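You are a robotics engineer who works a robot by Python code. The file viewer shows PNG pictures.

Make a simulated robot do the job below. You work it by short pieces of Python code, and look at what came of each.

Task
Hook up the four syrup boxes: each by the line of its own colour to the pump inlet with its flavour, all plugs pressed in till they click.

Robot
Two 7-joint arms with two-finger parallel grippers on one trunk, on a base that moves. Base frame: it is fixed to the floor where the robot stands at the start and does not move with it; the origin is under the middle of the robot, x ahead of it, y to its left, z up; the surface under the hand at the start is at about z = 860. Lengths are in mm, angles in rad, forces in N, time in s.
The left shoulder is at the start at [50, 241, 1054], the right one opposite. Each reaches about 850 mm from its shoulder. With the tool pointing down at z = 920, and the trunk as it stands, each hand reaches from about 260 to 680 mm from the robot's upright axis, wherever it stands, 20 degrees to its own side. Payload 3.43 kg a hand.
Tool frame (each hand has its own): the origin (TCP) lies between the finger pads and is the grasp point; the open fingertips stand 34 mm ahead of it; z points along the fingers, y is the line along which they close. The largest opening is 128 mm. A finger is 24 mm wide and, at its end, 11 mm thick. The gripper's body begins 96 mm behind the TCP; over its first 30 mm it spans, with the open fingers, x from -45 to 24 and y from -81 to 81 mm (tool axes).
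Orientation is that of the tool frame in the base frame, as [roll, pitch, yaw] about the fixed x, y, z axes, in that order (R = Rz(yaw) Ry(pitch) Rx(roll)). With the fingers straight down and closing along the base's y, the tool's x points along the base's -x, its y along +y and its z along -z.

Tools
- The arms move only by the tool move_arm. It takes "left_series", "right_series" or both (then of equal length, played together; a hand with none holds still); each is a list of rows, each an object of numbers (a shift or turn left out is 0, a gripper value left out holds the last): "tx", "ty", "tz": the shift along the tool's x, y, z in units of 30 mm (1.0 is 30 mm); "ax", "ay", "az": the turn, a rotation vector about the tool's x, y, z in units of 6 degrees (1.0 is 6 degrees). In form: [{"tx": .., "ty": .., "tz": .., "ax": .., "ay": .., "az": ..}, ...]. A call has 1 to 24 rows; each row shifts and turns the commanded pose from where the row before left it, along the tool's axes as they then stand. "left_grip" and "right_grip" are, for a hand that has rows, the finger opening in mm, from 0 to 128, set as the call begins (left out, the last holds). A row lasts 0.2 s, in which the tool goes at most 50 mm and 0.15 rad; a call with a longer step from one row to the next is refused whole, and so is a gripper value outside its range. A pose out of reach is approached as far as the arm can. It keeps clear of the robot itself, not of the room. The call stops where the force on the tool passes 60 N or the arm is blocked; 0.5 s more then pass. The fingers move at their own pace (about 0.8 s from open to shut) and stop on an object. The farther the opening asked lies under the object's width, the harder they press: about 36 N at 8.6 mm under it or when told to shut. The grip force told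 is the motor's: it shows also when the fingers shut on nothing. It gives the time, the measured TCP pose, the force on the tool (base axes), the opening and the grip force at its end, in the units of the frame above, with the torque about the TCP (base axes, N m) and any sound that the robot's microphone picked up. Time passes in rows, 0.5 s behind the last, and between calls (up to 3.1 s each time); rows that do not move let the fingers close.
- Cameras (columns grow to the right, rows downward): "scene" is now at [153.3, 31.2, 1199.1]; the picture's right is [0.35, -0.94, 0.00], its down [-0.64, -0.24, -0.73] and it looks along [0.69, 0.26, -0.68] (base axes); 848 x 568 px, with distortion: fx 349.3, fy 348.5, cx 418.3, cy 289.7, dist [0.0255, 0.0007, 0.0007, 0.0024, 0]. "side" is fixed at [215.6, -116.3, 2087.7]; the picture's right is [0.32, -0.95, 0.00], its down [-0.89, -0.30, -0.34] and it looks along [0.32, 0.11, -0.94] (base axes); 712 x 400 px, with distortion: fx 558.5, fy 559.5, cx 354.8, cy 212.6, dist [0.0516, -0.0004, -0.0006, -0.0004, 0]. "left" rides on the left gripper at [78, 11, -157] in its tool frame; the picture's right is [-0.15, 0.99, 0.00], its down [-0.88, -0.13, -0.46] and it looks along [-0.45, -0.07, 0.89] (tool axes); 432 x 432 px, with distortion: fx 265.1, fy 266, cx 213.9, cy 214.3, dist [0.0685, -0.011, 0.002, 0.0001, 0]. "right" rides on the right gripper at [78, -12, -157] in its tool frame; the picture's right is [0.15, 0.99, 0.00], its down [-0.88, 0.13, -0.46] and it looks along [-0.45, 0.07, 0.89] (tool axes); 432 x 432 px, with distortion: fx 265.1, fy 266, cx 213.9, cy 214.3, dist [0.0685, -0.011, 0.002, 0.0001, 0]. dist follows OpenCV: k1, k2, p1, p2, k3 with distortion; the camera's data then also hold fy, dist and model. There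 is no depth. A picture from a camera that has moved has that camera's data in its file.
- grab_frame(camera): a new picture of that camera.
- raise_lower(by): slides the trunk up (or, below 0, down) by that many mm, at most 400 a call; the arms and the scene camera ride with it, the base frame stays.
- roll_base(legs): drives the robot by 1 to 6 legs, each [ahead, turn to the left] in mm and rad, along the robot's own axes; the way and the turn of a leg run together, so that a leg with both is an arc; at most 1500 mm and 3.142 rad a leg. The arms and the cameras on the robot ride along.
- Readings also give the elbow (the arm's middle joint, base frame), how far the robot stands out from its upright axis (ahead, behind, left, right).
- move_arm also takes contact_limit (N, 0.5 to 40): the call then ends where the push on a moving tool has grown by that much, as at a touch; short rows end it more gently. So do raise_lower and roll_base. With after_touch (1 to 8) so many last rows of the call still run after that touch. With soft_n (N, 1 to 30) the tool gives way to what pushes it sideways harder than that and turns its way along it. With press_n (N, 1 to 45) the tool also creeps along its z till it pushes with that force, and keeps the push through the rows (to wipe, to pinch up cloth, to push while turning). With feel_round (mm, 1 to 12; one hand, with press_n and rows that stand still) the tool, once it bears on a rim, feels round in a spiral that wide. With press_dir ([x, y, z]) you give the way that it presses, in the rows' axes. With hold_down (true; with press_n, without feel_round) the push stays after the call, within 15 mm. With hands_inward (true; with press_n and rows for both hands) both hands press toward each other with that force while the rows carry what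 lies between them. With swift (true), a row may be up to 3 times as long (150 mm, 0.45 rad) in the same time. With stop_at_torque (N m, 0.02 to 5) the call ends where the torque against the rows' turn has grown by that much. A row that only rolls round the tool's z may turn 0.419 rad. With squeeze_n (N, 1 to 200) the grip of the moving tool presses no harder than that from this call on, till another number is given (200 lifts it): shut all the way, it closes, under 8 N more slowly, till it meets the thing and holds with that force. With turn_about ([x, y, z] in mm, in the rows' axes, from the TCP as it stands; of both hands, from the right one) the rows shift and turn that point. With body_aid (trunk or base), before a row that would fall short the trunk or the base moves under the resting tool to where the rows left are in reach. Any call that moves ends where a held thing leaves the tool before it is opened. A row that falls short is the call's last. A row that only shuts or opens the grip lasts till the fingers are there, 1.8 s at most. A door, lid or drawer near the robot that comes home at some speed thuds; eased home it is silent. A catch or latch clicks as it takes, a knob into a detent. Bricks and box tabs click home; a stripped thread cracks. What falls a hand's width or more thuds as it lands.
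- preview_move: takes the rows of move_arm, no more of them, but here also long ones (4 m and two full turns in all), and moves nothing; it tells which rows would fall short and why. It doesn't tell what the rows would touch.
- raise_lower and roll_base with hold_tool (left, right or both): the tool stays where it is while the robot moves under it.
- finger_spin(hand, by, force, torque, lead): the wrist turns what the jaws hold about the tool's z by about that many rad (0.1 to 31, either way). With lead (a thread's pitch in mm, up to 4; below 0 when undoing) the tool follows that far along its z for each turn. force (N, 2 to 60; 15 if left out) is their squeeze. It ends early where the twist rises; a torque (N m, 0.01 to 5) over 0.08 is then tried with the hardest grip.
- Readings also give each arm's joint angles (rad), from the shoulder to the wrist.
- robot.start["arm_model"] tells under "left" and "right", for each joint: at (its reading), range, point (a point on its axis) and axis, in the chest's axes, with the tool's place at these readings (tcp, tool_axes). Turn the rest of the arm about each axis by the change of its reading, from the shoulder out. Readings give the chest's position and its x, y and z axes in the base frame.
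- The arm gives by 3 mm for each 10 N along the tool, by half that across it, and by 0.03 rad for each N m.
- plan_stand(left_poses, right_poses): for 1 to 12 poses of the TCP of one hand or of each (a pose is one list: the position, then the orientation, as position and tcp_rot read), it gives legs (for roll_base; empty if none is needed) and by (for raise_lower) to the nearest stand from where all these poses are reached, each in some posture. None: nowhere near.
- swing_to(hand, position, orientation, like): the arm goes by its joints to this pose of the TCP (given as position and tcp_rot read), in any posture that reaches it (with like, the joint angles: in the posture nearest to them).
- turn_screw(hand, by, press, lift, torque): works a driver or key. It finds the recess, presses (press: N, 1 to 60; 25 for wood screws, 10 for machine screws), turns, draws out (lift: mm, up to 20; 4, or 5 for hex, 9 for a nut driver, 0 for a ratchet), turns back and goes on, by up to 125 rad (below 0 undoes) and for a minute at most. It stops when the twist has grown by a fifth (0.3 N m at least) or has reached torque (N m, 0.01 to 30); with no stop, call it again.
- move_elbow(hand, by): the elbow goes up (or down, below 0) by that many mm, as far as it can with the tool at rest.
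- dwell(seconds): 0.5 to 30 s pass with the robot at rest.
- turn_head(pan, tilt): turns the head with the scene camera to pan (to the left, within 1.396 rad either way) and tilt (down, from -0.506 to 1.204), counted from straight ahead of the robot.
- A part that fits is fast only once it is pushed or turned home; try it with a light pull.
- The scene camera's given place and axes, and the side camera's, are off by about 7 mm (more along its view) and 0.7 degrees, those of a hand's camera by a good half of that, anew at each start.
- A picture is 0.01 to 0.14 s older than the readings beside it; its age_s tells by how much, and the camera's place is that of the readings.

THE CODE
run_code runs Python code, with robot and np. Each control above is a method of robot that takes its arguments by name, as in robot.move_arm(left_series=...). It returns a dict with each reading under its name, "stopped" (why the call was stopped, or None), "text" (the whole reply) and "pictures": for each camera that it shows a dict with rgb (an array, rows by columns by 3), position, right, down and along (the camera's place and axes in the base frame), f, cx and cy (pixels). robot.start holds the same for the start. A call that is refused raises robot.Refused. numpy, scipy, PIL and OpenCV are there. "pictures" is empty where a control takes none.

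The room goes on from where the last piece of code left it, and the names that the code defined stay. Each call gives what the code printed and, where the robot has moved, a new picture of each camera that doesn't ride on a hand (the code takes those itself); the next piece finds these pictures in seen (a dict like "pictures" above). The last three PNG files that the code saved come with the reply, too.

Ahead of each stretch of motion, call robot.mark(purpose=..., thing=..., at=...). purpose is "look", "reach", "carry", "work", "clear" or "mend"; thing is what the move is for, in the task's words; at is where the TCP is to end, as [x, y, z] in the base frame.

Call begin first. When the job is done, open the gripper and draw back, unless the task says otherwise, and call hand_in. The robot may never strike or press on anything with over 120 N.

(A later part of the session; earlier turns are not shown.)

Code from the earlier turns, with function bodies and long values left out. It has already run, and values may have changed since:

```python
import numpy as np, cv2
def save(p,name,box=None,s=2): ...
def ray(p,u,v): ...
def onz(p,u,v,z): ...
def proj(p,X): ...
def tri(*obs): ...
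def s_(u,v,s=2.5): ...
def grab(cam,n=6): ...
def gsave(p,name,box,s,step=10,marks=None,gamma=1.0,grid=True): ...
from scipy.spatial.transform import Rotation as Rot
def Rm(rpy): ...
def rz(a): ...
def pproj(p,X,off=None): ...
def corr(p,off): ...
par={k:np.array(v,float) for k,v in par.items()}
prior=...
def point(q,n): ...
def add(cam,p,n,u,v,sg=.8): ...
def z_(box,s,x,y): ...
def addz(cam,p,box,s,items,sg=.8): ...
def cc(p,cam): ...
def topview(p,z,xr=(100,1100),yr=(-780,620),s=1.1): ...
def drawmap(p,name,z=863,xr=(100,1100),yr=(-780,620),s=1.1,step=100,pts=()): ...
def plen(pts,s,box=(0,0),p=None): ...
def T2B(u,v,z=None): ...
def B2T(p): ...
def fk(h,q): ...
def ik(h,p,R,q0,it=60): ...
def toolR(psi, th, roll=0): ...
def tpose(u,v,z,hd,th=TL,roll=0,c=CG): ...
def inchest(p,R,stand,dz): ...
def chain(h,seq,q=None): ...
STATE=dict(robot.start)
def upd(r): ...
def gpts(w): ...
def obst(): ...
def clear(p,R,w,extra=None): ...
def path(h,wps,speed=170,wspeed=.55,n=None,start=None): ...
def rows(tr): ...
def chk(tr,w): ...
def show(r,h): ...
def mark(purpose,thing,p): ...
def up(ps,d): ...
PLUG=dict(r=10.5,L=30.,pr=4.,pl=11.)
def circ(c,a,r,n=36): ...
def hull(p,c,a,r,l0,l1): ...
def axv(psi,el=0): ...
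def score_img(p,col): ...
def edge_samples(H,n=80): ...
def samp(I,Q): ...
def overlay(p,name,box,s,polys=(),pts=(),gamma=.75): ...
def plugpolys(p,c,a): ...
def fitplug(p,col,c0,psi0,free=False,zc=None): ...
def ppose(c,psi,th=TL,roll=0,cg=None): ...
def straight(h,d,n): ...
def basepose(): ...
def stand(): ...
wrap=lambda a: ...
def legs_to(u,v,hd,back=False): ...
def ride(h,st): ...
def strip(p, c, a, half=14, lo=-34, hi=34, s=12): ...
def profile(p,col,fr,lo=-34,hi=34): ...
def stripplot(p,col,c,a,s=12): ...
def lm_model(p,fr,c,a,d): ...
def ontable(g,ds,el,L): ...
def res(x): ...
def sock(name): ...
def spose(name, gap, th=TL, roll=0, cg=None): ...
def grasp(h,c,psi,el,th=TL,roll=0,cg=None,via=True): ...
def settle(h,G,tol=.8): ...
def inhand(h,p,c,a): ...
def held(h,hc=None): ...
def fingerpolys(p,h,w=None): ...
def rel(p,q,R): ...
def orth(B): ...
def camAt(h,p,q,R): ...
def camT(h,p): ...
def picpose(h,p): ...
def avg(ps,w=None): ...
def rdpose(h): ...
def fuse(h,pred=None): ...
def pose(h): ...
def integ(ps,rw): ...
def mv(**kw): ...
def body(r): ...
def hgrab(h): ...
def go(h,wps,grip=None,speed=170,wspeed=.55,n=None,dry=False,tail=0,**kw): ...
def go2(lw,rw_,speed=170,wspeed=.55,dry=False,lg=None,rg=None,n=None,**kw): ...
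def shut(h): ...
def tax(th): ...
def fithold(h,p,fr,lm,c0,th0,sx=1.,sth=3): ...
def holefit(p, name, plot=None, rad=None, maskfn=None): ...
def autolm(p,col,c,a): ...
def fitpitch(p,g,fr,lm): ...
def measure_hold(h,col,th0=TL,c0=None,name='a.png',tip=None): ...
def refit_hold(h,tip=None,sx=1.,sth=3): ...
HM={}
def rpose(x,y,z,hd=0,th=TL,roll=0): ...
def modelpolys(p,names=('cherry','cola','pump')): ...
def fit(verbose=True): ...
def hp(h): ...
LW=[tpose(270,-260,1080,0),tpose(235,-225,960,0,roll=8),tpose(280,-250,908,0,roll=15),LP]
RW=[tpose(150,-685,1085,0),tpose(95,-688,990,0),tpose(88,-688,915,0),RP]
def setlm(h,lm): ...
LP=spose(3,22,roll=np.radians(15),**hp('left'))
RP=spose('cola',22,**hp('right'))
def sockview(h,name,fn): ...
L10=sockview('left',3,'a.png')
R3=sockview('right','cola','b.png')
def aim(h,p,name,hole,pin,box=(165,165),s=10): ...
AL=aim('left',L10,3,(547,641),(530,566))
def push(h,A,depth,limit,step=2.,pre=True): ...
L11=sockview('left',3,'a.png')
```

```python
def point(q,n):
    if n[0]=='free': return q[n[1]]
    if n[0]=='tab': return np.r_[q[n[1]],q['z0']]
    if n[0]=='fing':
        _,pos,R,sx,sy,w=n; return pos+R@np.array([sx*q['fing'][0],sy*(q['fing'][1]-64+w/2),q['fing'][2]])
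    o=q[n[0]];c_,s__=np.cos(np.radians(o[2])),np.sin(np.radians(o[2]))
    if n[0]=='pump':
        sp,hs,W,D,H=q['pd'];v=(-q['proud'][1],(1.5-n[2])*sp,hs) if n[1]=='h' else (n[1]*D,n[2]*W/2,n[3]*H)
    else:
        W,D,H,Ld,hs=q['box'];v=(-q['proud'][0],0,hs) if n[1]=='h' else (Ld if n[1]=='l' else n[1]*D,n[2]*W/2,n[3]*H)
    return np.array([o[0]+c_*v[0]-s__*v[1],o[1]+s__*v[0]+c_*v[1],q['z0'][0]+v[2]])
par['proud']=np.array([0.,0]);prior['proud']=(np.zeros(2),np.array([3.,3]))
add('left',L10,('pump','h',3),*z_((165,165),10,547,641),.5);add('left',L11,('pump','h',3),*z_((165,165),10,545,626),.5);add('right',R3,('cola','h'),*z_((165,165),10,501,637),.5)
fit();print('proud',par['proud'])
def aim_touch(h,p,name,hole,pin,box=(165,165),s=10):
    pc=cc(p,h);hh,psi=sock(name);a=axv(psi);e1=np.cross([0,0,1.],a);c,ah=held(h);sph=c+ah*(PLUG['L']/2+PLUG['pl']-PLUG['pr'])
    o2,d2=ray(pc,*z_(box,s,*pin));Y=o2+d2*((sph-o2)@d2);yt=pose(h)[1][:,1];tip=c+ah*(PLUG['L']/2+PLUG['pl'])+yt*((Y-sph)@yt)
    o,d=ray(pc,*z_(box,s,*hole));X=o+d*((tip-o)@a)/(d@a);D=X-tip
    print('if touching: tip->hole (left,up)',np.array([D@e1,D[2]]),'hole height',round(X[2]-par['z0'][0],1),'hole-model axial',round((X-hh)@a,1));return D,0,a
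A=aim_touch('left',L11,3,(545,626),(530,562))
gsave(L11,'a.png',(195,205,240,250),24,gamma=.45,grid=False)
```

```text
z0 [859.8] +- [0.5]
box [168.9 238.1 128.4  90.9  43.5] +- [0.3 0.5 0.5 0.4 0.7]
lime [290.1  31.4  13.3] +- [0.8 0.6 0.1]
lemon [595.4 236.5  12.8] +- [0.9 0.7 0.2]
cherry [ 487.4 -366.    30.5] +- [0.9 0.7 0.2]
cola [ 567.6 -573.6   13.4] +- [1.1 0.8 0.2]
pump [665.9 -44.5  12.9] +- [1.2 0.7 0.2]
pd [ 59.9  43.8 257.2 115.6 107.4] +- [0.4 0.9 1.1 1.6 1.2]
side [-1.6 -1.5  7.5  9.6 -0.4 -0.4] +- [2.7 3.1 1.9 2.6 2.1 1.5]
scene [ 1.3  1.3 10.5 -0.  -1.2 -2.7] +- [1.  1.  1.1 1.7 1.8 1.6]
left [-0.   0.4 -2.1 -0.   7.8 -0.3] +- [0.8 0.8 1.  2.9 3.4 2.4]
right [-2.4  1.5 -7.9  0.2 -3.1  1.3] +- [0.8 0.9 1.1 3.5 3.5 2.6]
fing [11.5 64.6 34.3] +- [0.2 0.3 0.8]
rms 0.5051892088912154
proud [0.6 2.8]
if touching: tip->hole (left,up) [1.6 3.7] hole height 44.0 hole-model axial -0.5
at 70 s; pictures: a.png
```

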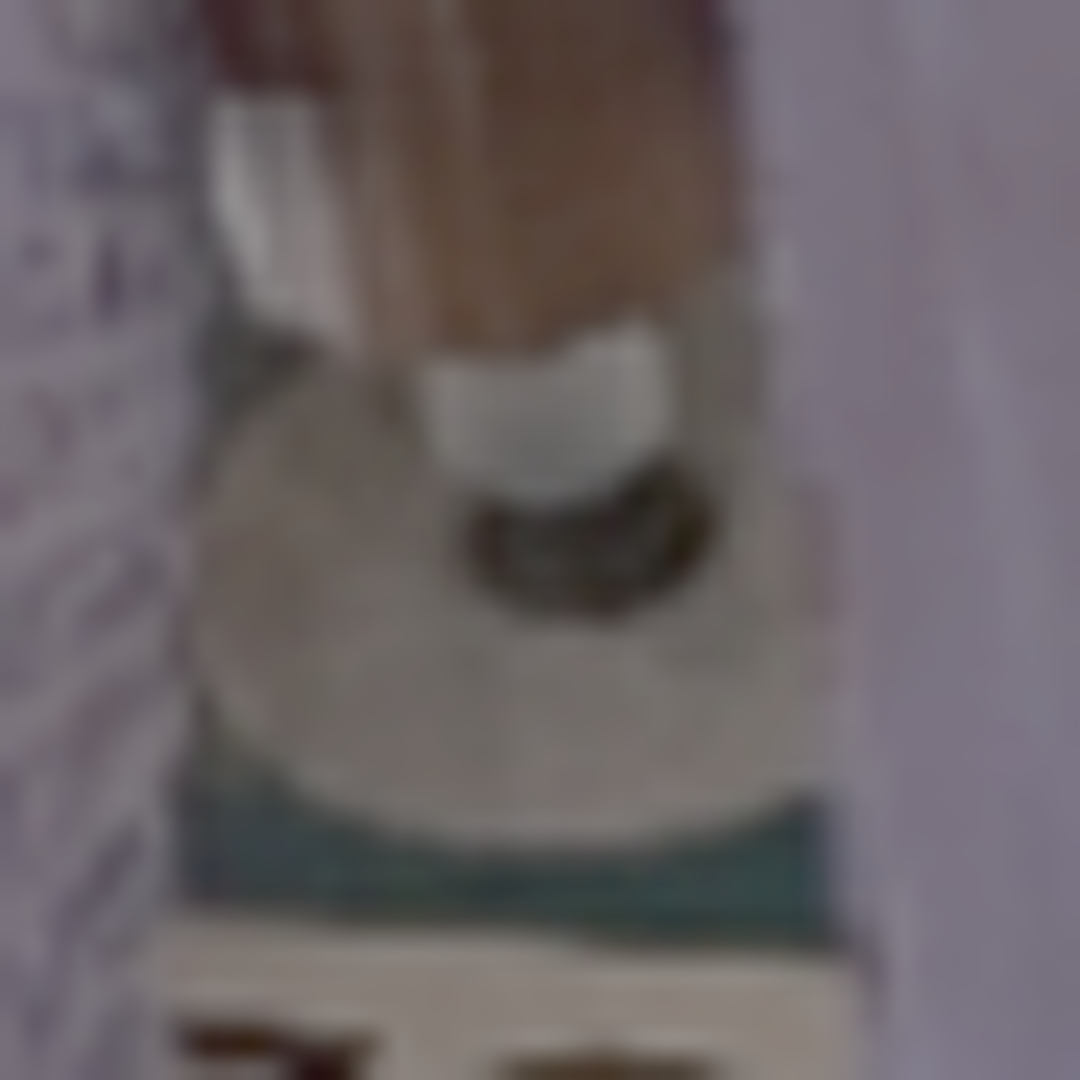

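```python
D,_,a=A
mark('mend','brown line plug into the cola inlet',pose('left')[0]+D+a*14)
r=mv(left_series=straight('left',-a*3+D*.2,1)+straight('left',D*.8,1));show(r,'left')
L12=hgrab('left');gsave(L12,'a.png',(195,205,240,250),24,gamma=.45,grid=False)
```

```text
stopped None | t 70.5 left [ 642.5 -134.8  930.9] T [ 323.9 -274.8  930.9] rot [-2.876, 0.237, -2.849] F [0.8, 0.4, -0.7] w 17.3 36.1 elb [337.8, 89.2, 1198.6]
at 71 s; pictures: scene, side, a.png
```

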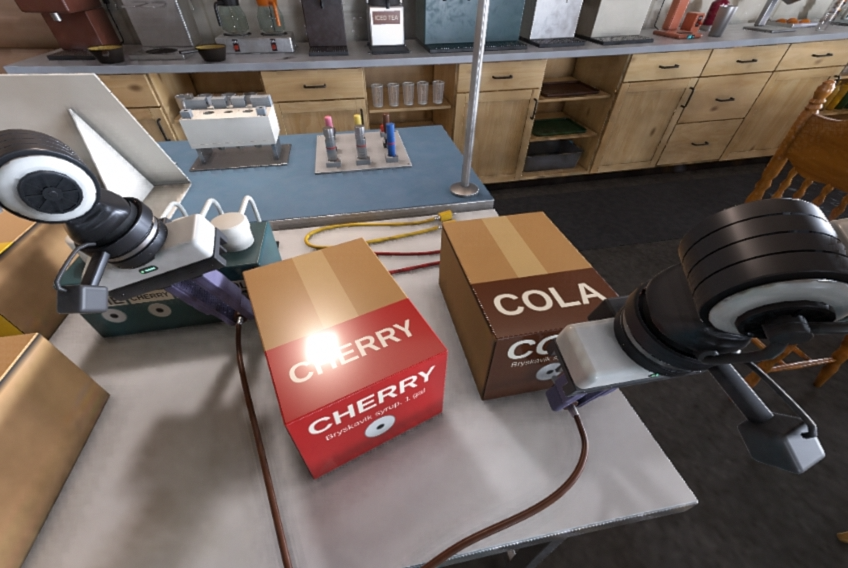

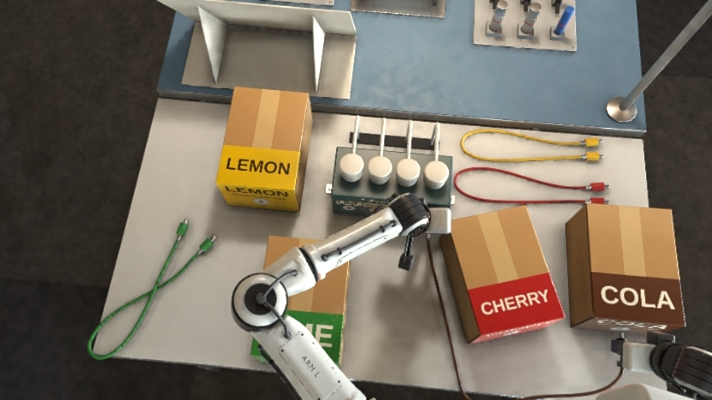

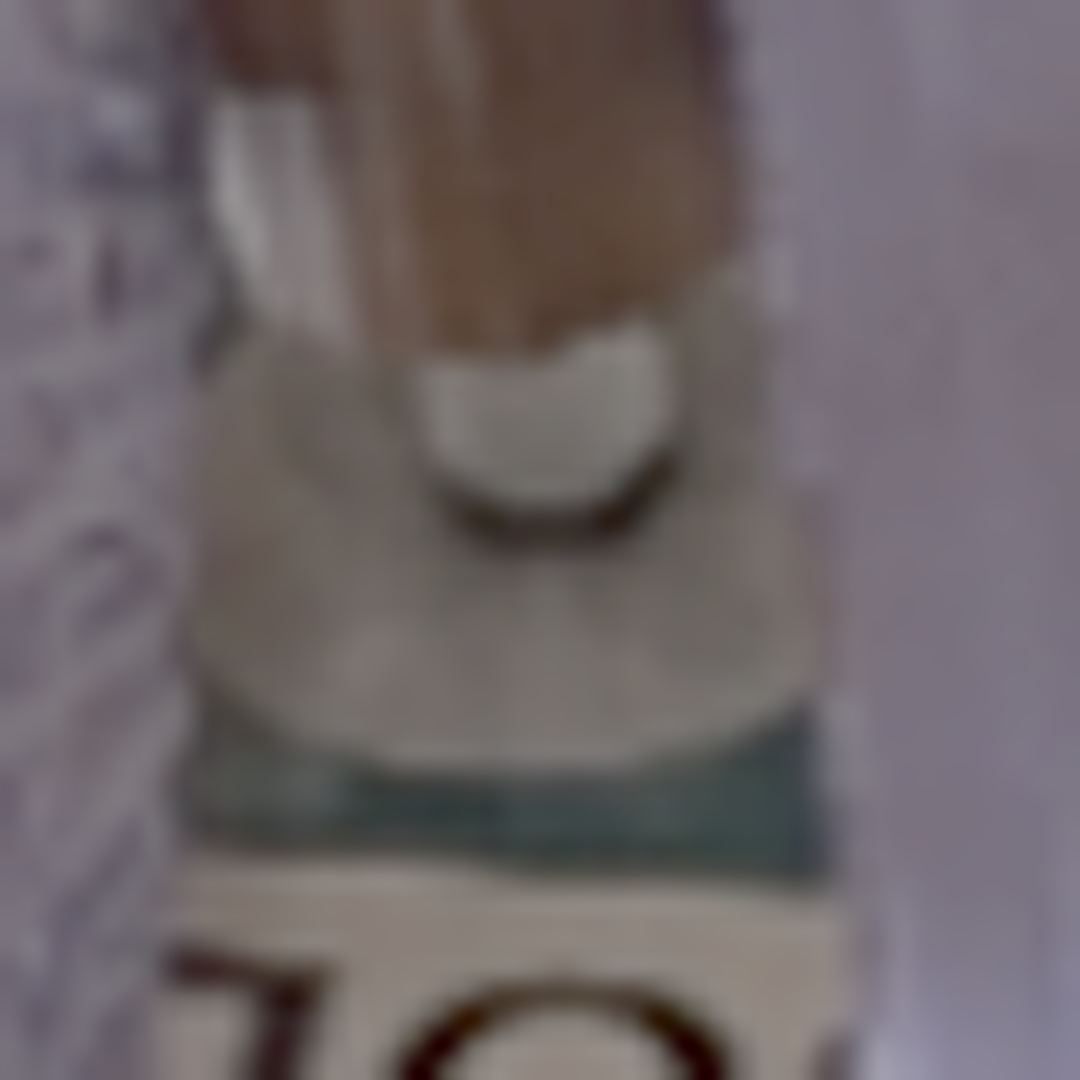

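```python
def tipof(h): c,ah=held(h);return c+ah*(PLUG['L']/2+PLUG['pl'])
def levelrow(h,a,shift=np.zeros(3)):
    p,R=pose(h);ah=held(h)[1];w=np.cross(ah,a);dR=Rot.from_rotvec(w).as_matrix();t=tipof(h)
    return rows([(p,R),(t+dR@(p-t)+shift,dR@R)])
def report(h,r,p0,a):
    d=pose(h)[0]-p0;print('went',round(d@a,1),'side',d-a*(d@a),'F axial',round(np.array(STATE[h+'_ft_force'])@a,1),'F',STATE[h+'_ft_force'],'M',STATE[h+'_wrist_torque'],'axis',np.degrees(np.cross(a,held(h)[1])))
    for l in r['text'].split('\n'):
        if not l.startswith(('left','right','trunk','robot x','stands','chest','head')): print('  >',l)
print(np.degrees(np.cross(a,held('left')[1])))
mark('work','brown line plug into the cola inlet',pose('left')[0]+a*15)
p0=pose('left')[0];r=mv(left_series=levelrow('left',a)+straight('left',a*24,12),contact_limit=22);report('left',r,p0,a)
L13=sockview('left',3,'a.png')
```

```text
[-0.4  1.7 -0.2]
went 13.9 side [ 0.  -0.1 -0.5] F axial -19.8 F [-20.1, -0.9, 5.8] M [-0.01, 0.35, -0.04] axis [-0.3  1.1 -0.2]
  > time: 73.7
  > heard: snap
at 74 s; pictures: scene, side, a.png
```

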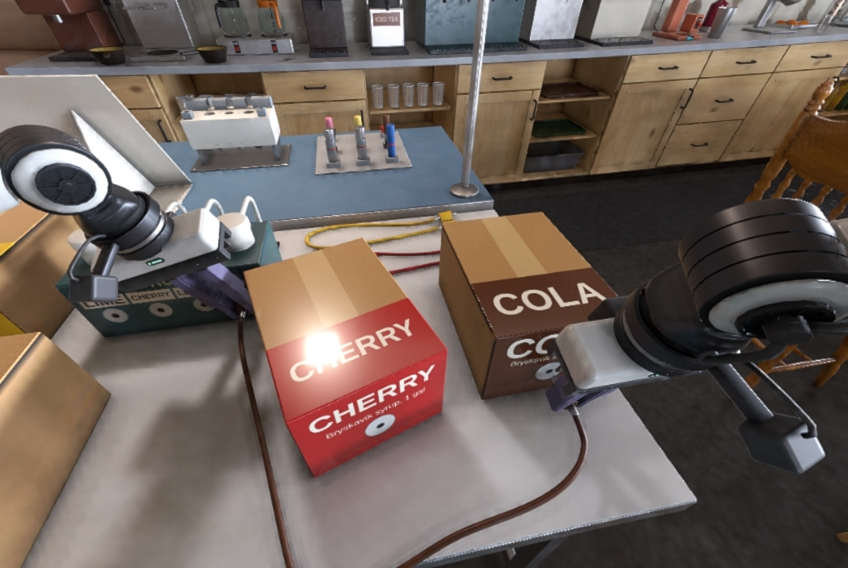

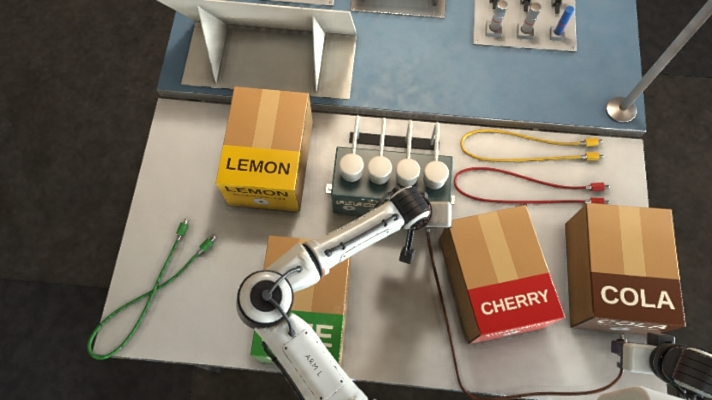

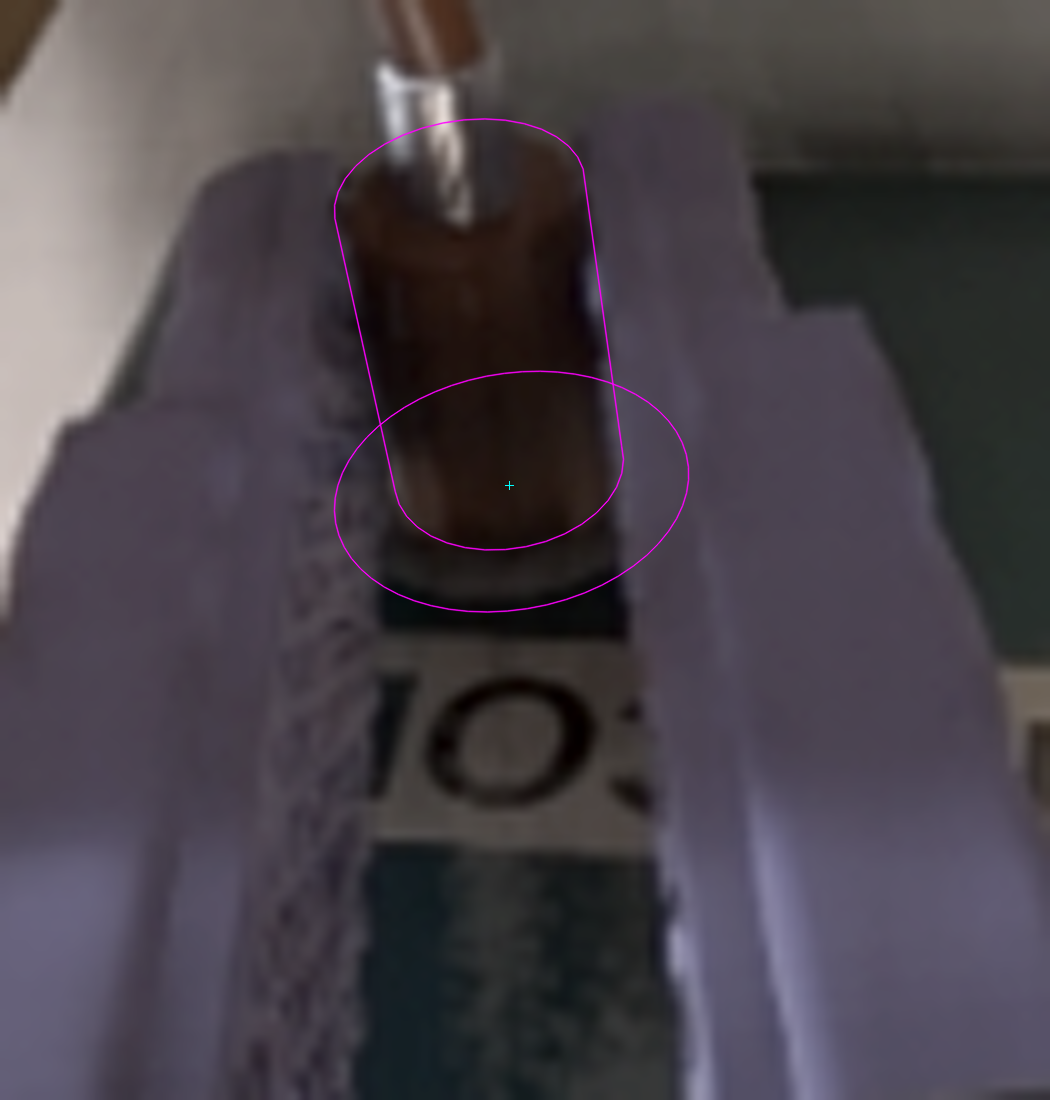

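```python
IN={}
p0=pose('left')[0];IN[3]=p0.copy()
r=mv(left_series=straight('left',-a*12,4)+[{'tx':0}]*3);report('left',r,p0,a);print([l for l in r['text'].split('\n') if 'mean' in l])
L14=sockview('left',3,'a.png')
```

```text
went -1.4 side [ 0.1 -0.6 -0.4] F axial 3.9 F [3.8, 0.9, 1.9] M [0.04, -0.11, 0.08] axis [ 0.1 -0.3  0.1]
  > time: 78.8
['left_mean force: [2.85, 1.46, 1.62]', 'right_mean force: [0.38, 0.45, -0.3]']
at 79 s; pictures: scene, side, a.png
```

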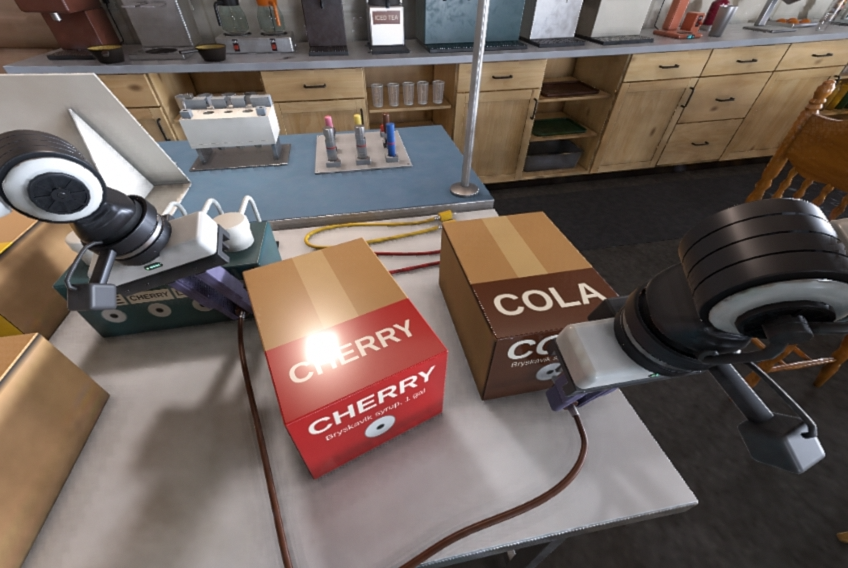

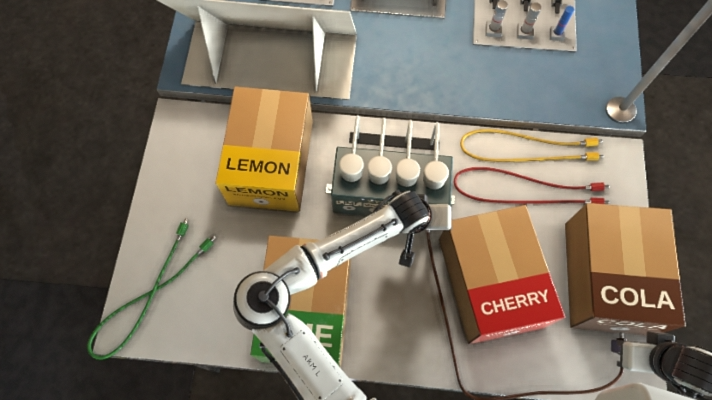

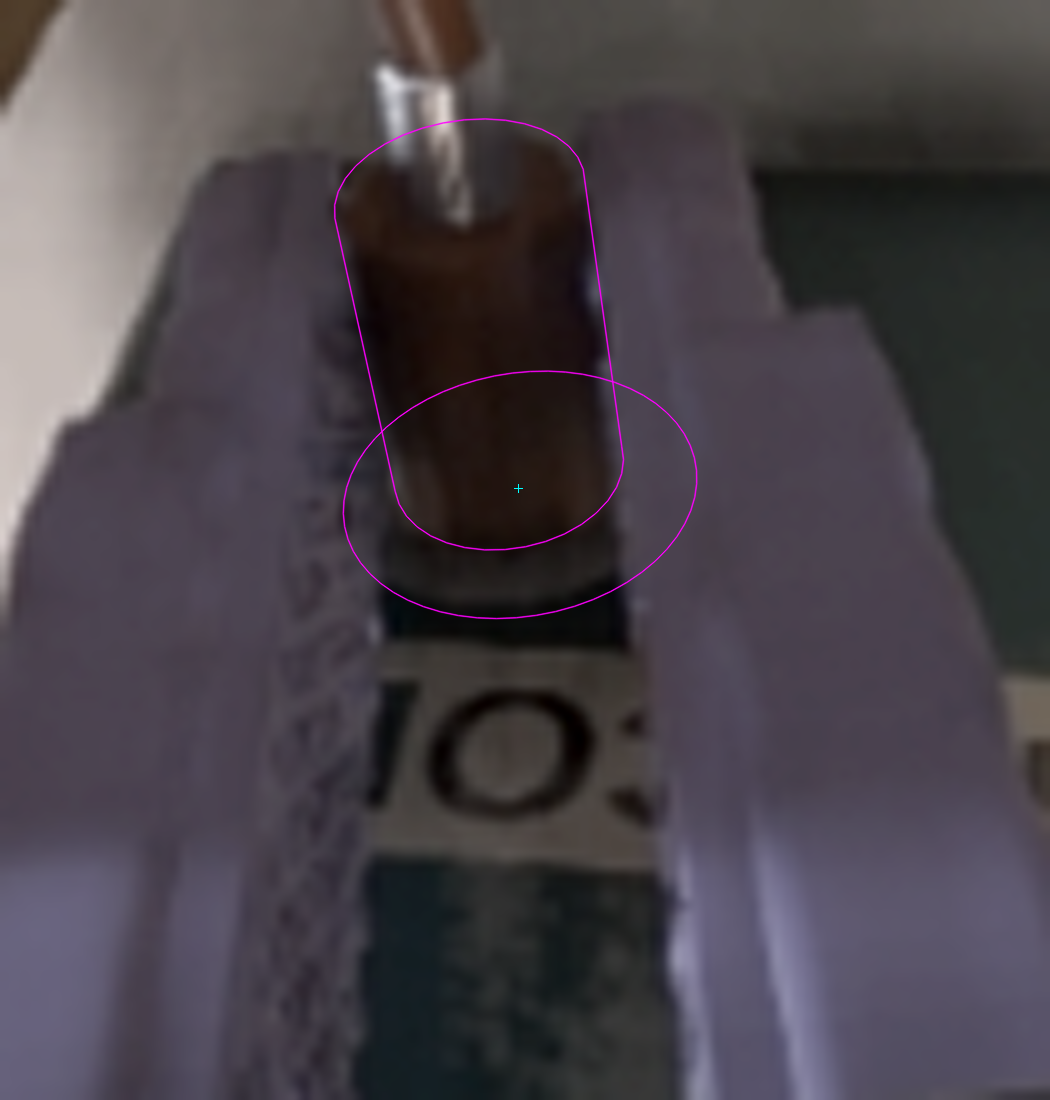

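```python
c,ah=held('left');front=c+ah*PLUG['L']/2;print('front-model',B2T(front)-B2T(sock(3)[0]),front[2]-par['z0'][0])
def release(h,thing,wps,opening=26,**kw):
    mark('clear',thing,wps[-1][0]);r=mv(**{h+'_series':[{'tx':0}],h+'_grip':opening})
    if STATE[h+'_gripper_width']<opening-4: r=mv(**{h+'_series':[{'tx':0}]})
    print('open',STATE[h+'_gripper_width'],STATE[h+'_ft_force']);return go(h,wps,**kw)
def back(h,d): p,R=pose(h);return p-R[:,2]*d,R
LW=[back('left',40),back('left',110),tpose(230,-200,1085,0)]
chk(path('left',LW),26)
release('left','brown line plug in the cola inlet',LW)
L15=hgrab('left');save(L15,'a.png',s=2.5)
def aim(h,p,name,hole,pin,box=(165,165),s=10,hs=44.,sa=1.5,sz=.6):
    pc=cc(p,h);hh,psi=sock(name);hh=hh.copy();hh[2]=par['z0'][0]+hs;a=axv(psi);e1=np.cross([0,0,1.],a)
    o,d=ray(pc,*z_(box,s,*hole));W=np.outer(a,a)/sa**2+np.diag([0,0,1.])/sz**2;X=o+d*((hh-o)@W@d)/(d@W@d)
    c,ah=held(h);sph=c+ah*(PLUG['L']/2+PLUG['pl']-PLUG['pr'])
    o2,d2=ray(pc,*z_(box,s,*pin));Y=o2+d2*((sph-o2)@d2);yt=pose(h)[1][:,1];lat=(Y-sph)@yt
    tip=c+ah*(PLUG['L']/2+PLUG['pl'])+yt*lat;D=X-tip
    print(h,name,'hole-model (axial,left,up)',np.array([(X-hh)@a,(X-hh)@e1,(X-hh)[2]]),'pin lat',round(lat,1),'| tip->hole',np.array([D@a,D@e1,D[2]]),'axis err deg (yaw,pitch)',np.degrees([ah@e1,ah[2]]))
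    return D-a*(D@a),D@a,a
R4=sockview('right','cola','b.png');AR=aim('right',R4,'cola',(501,637),(487,548))
```

```text
front-model [-3.  -0.3  0.8] 44.51395049902658
rows 10 clear {'table': 33, 'cherry': 7, 'pump': 11, 'heads': 33}
open 26.4 [-0.3, 0.2, 1.6]
rows 10 clear {'table': 33, 'cherry': 7, 'pump': 11, 'heads': 33}
stopped None | t 82.9 left [ 523.6  -84.1 1109.8] T [ 219.3 -198.9 1109.8] rot [-3.137, 0.255, -2.918] F [-0.4, -0.2, 0.0] w 26.4 0.1 elb [267.6, 110.4, 1239.2]
  err [-0.9  0.9 -1. ] [-0.2  0.2 -0.1]
right cola hole-model (axial,left,up) [-0.2  0.4 -0. ] pin lat 0.0 | tip->hole [5.  2.5 1.9] axis err deg (yaw,pitch) [-0.2 -0.1]
at 84 s; pictures: scene, side, a.png, b.png
```

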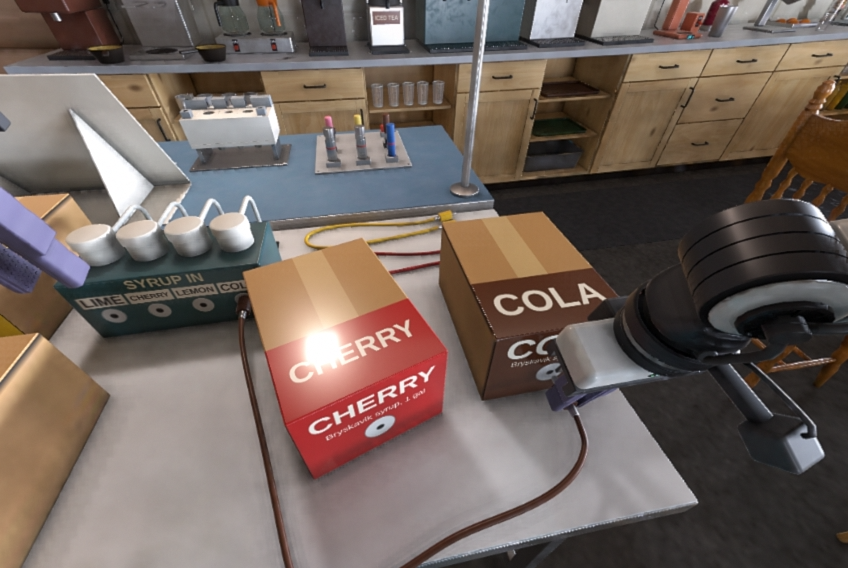

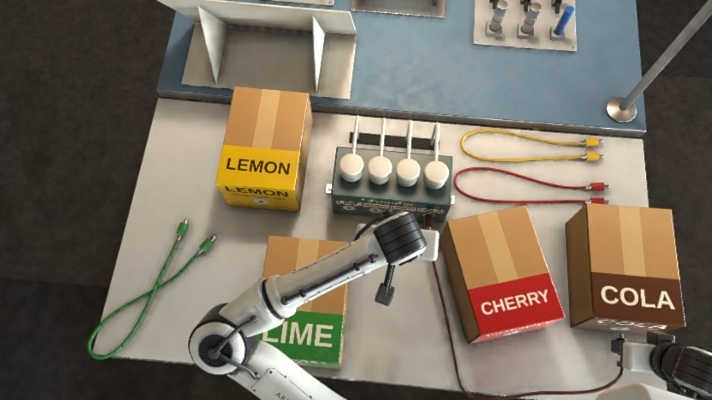

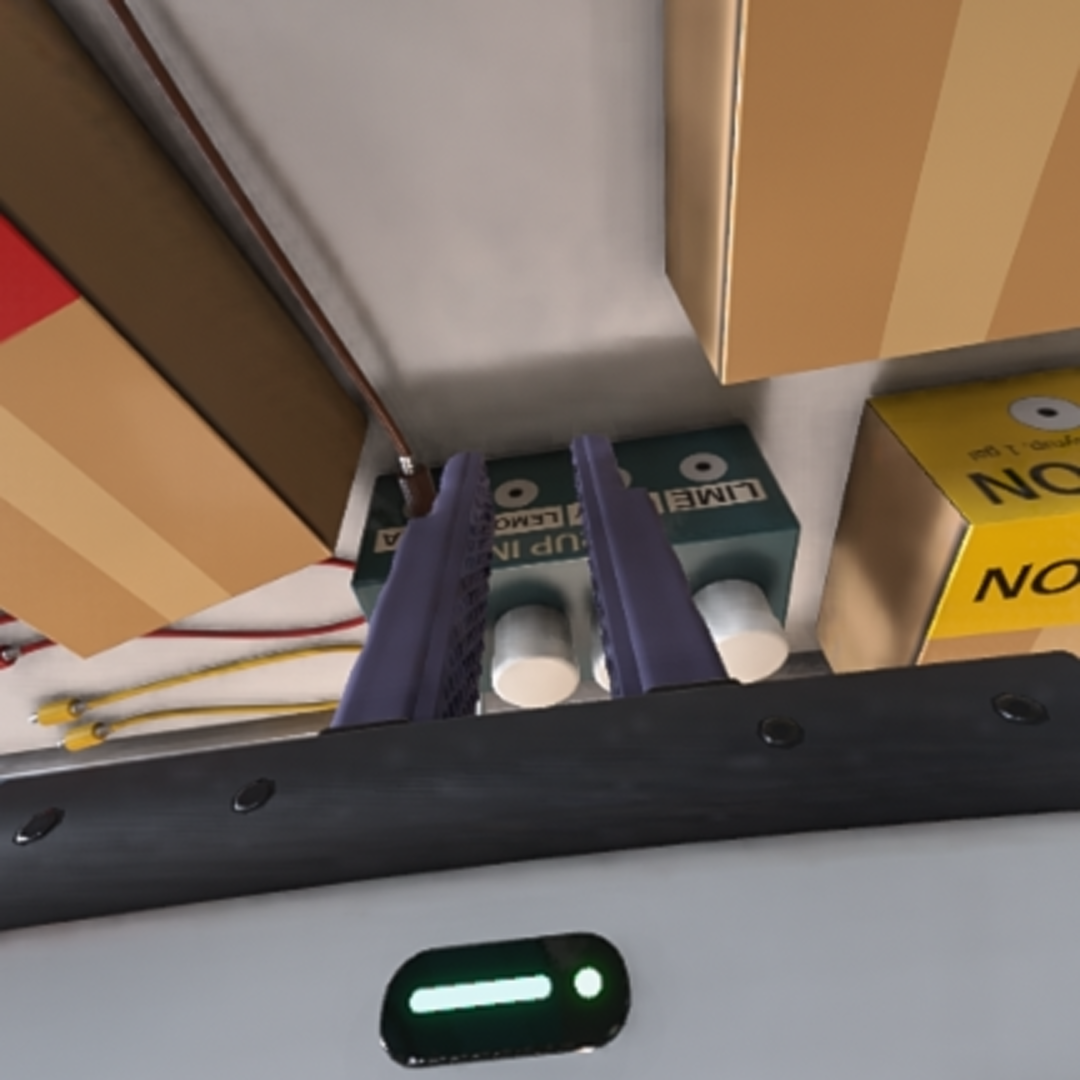

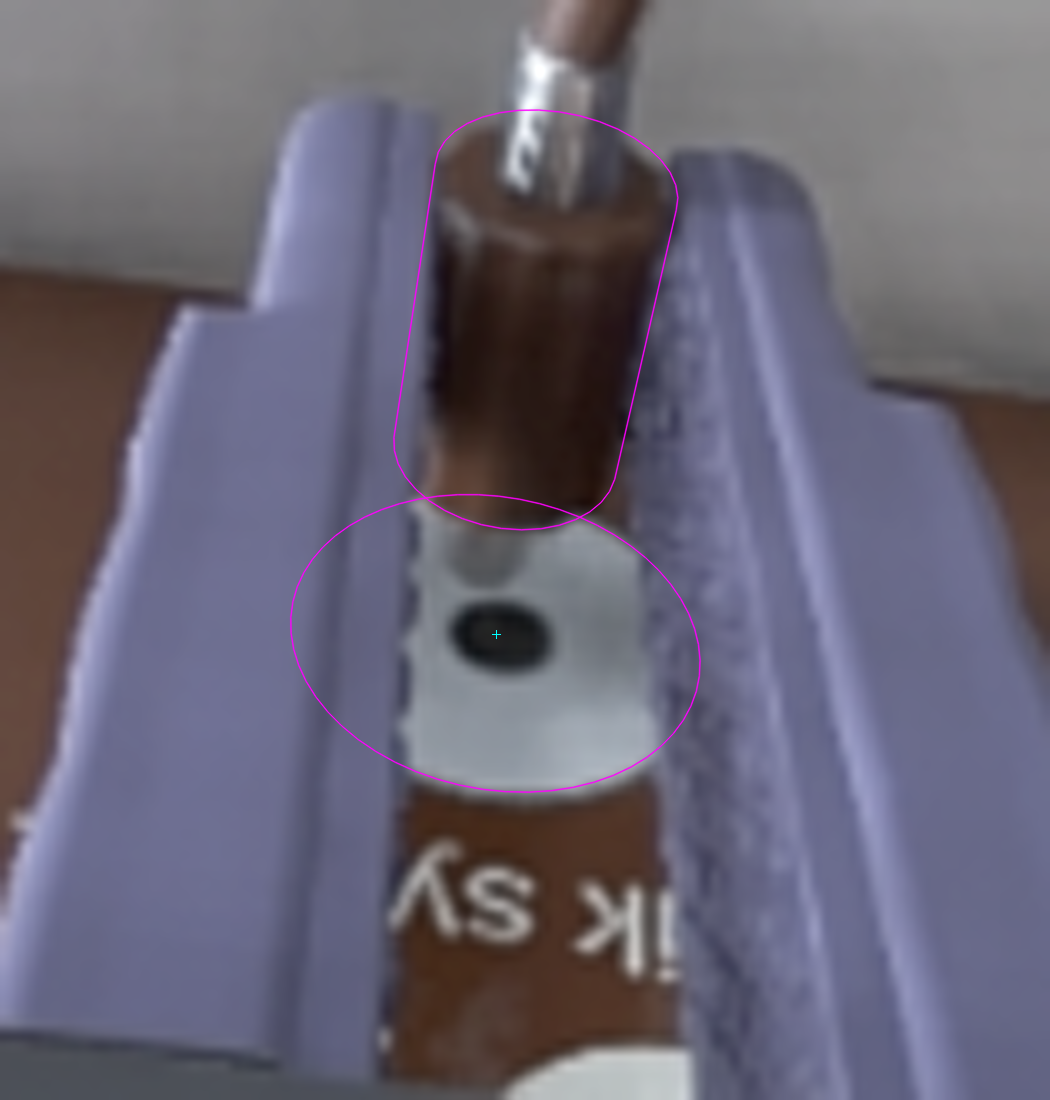

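```python
def insert(h,A,thing,limit=21,over=8.):
    lat,dist,a=A;p0=pose(h)[0];pre=max(0,min(2.5,dist-2.5));L=dist-pre+13.5+over
    mark('work',thing,p0+lat+a*(dist+13.5))
    rw=levelrow(h,a,lat+a*pre);R1_=integ(pose(h),rw)[1];n=int(np.ceil(L/2.2));t=R1_.T@a*L/n/30
    r=mv(**{h+'_series':rw+[{'tx':0}]+[dict(tx=float(t[0]),ty=float(t[1]),tz=float(t[2]))]*n},contact_limit=limit);report(h,r,p0+lat+a*dist,a);return r
r=insert('right',AR,'brown line plug into the cola box')
R5=sockview('right','cola','b.png')
```

```text
went 15.0 side [ 0.  -0.2  1.1] F axial -14.0 F [-13.2, -4.9, 5.0] M [-0.08, 0.17, -0.08] axis [-0.2  0.9 -0.2]
  > time: 87.0
  > heard: snap
at 87 s; pictures: scene, side, b.png
```

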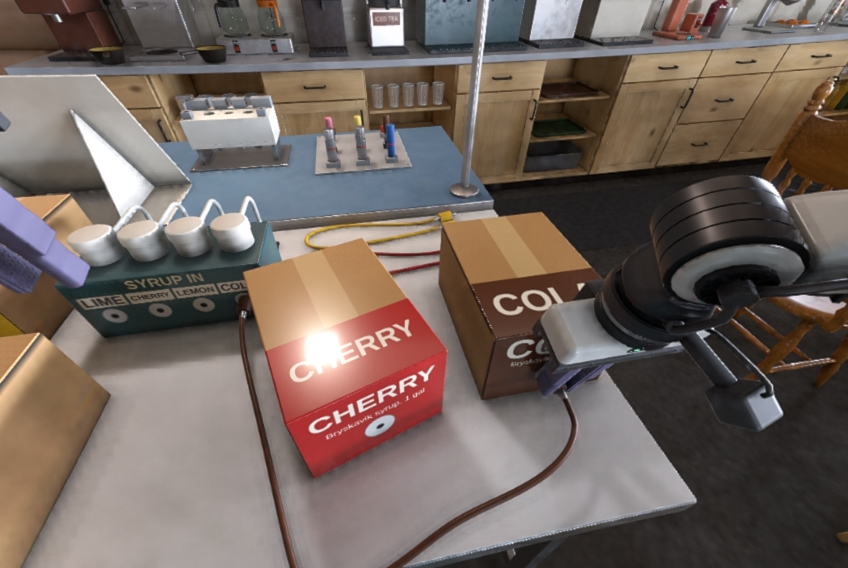

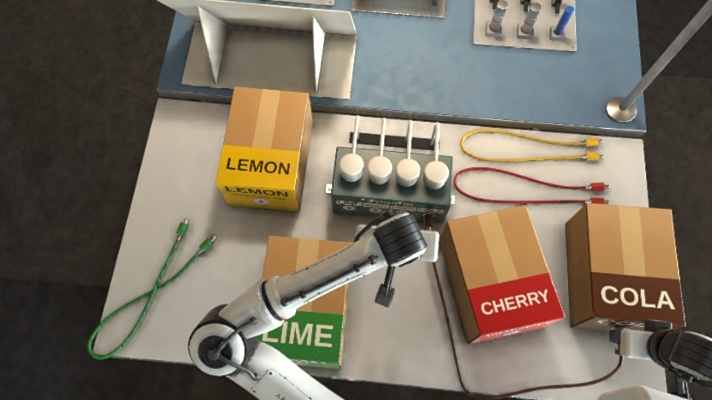

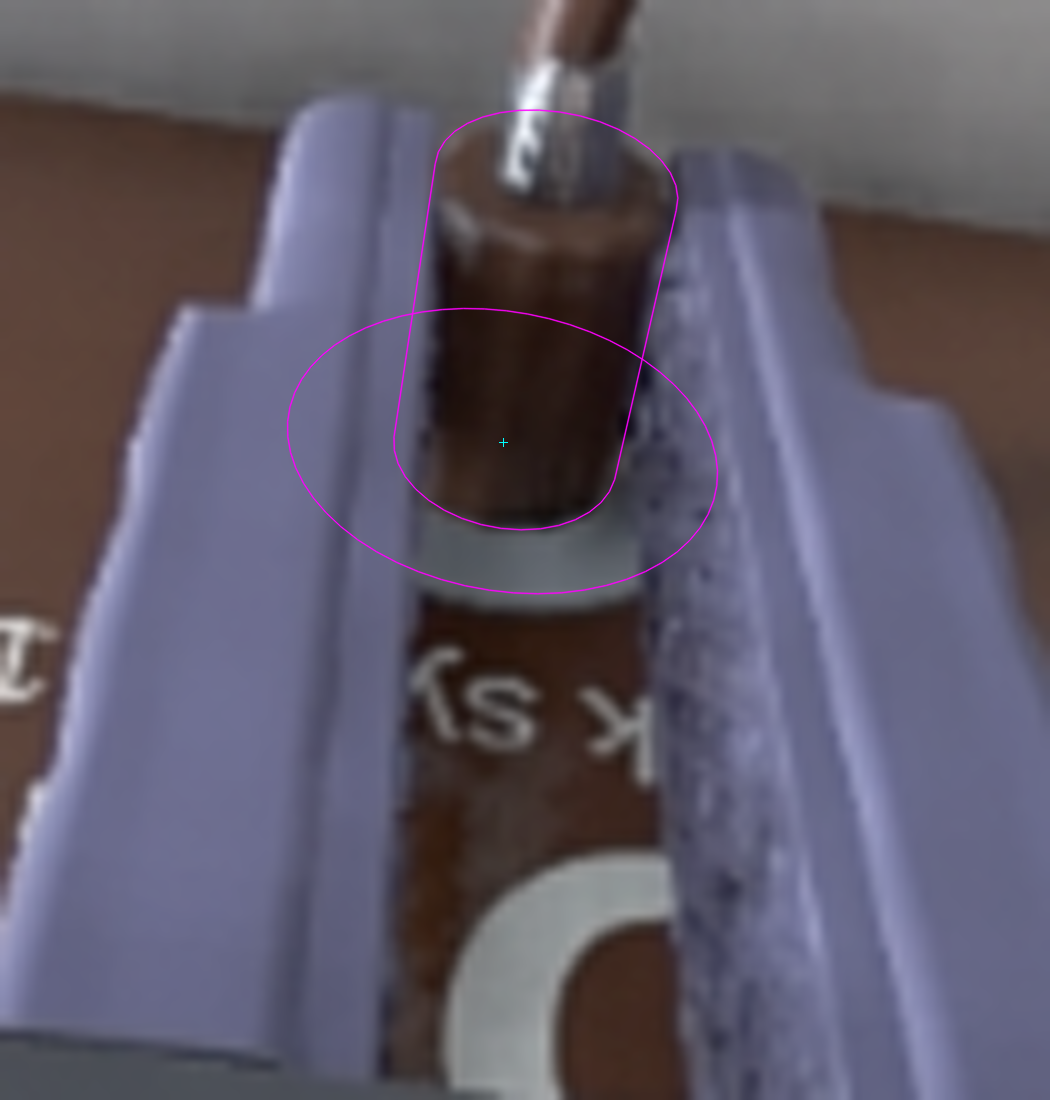

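```python
def pullcheck(h,a,extra=2.2):
    F=-np.array(STATE[h+'_ft_force'])@a;d=max(F,0)/2.05+extra;p0=pose(h)[0]
    r=mv(**{h+'_series':straight(h,-a*d,3)+[{'tx':0}]*2});report(h,r,p0,a);print([l for l in r['text'].split('\n') if 'mean' in l and h in l]);return r
pullcheck('right',AR[2])
F=np.array(STATE['right_ft_force'])@AR[2]
if F>1.5:
    release('right','brown line plug in the cola box',[back('right',40),tpose(150,-700,1070,-8)],opening=29)
R6=hgrab('right');save(R6,'a.png',s=2.5)
```

```text
went -1.6 side [-0.1  0.3 -1.1] F axial 3.7 F [3.6, 0.9, 1.4] M [-0.02, -0.08, -0.09] axis [ 0.1 -0.2 -0.3]
  > time: 88.1
['right_mean force: [2.92, 0.46, 1.22]']
open 29.4 [0.5, -0.6, 0.1]
rows 7 clear {'table': 40, 'cola': 8}
stopped None | t 90.7 right [ 558.4 -588.7 1097. ] T [ 140.5 -698.5 1097. ] rot [3.139, 0.259, -3.048] F [-0.4, 0.0, -0.6] w 29.4 0.1 elb [389.3, -868.8, 1270.5]
  err [0.4 0.2 1.1] [0.1 0.1 0.3]
at 91 s; pictures: scene, side, a.png
```

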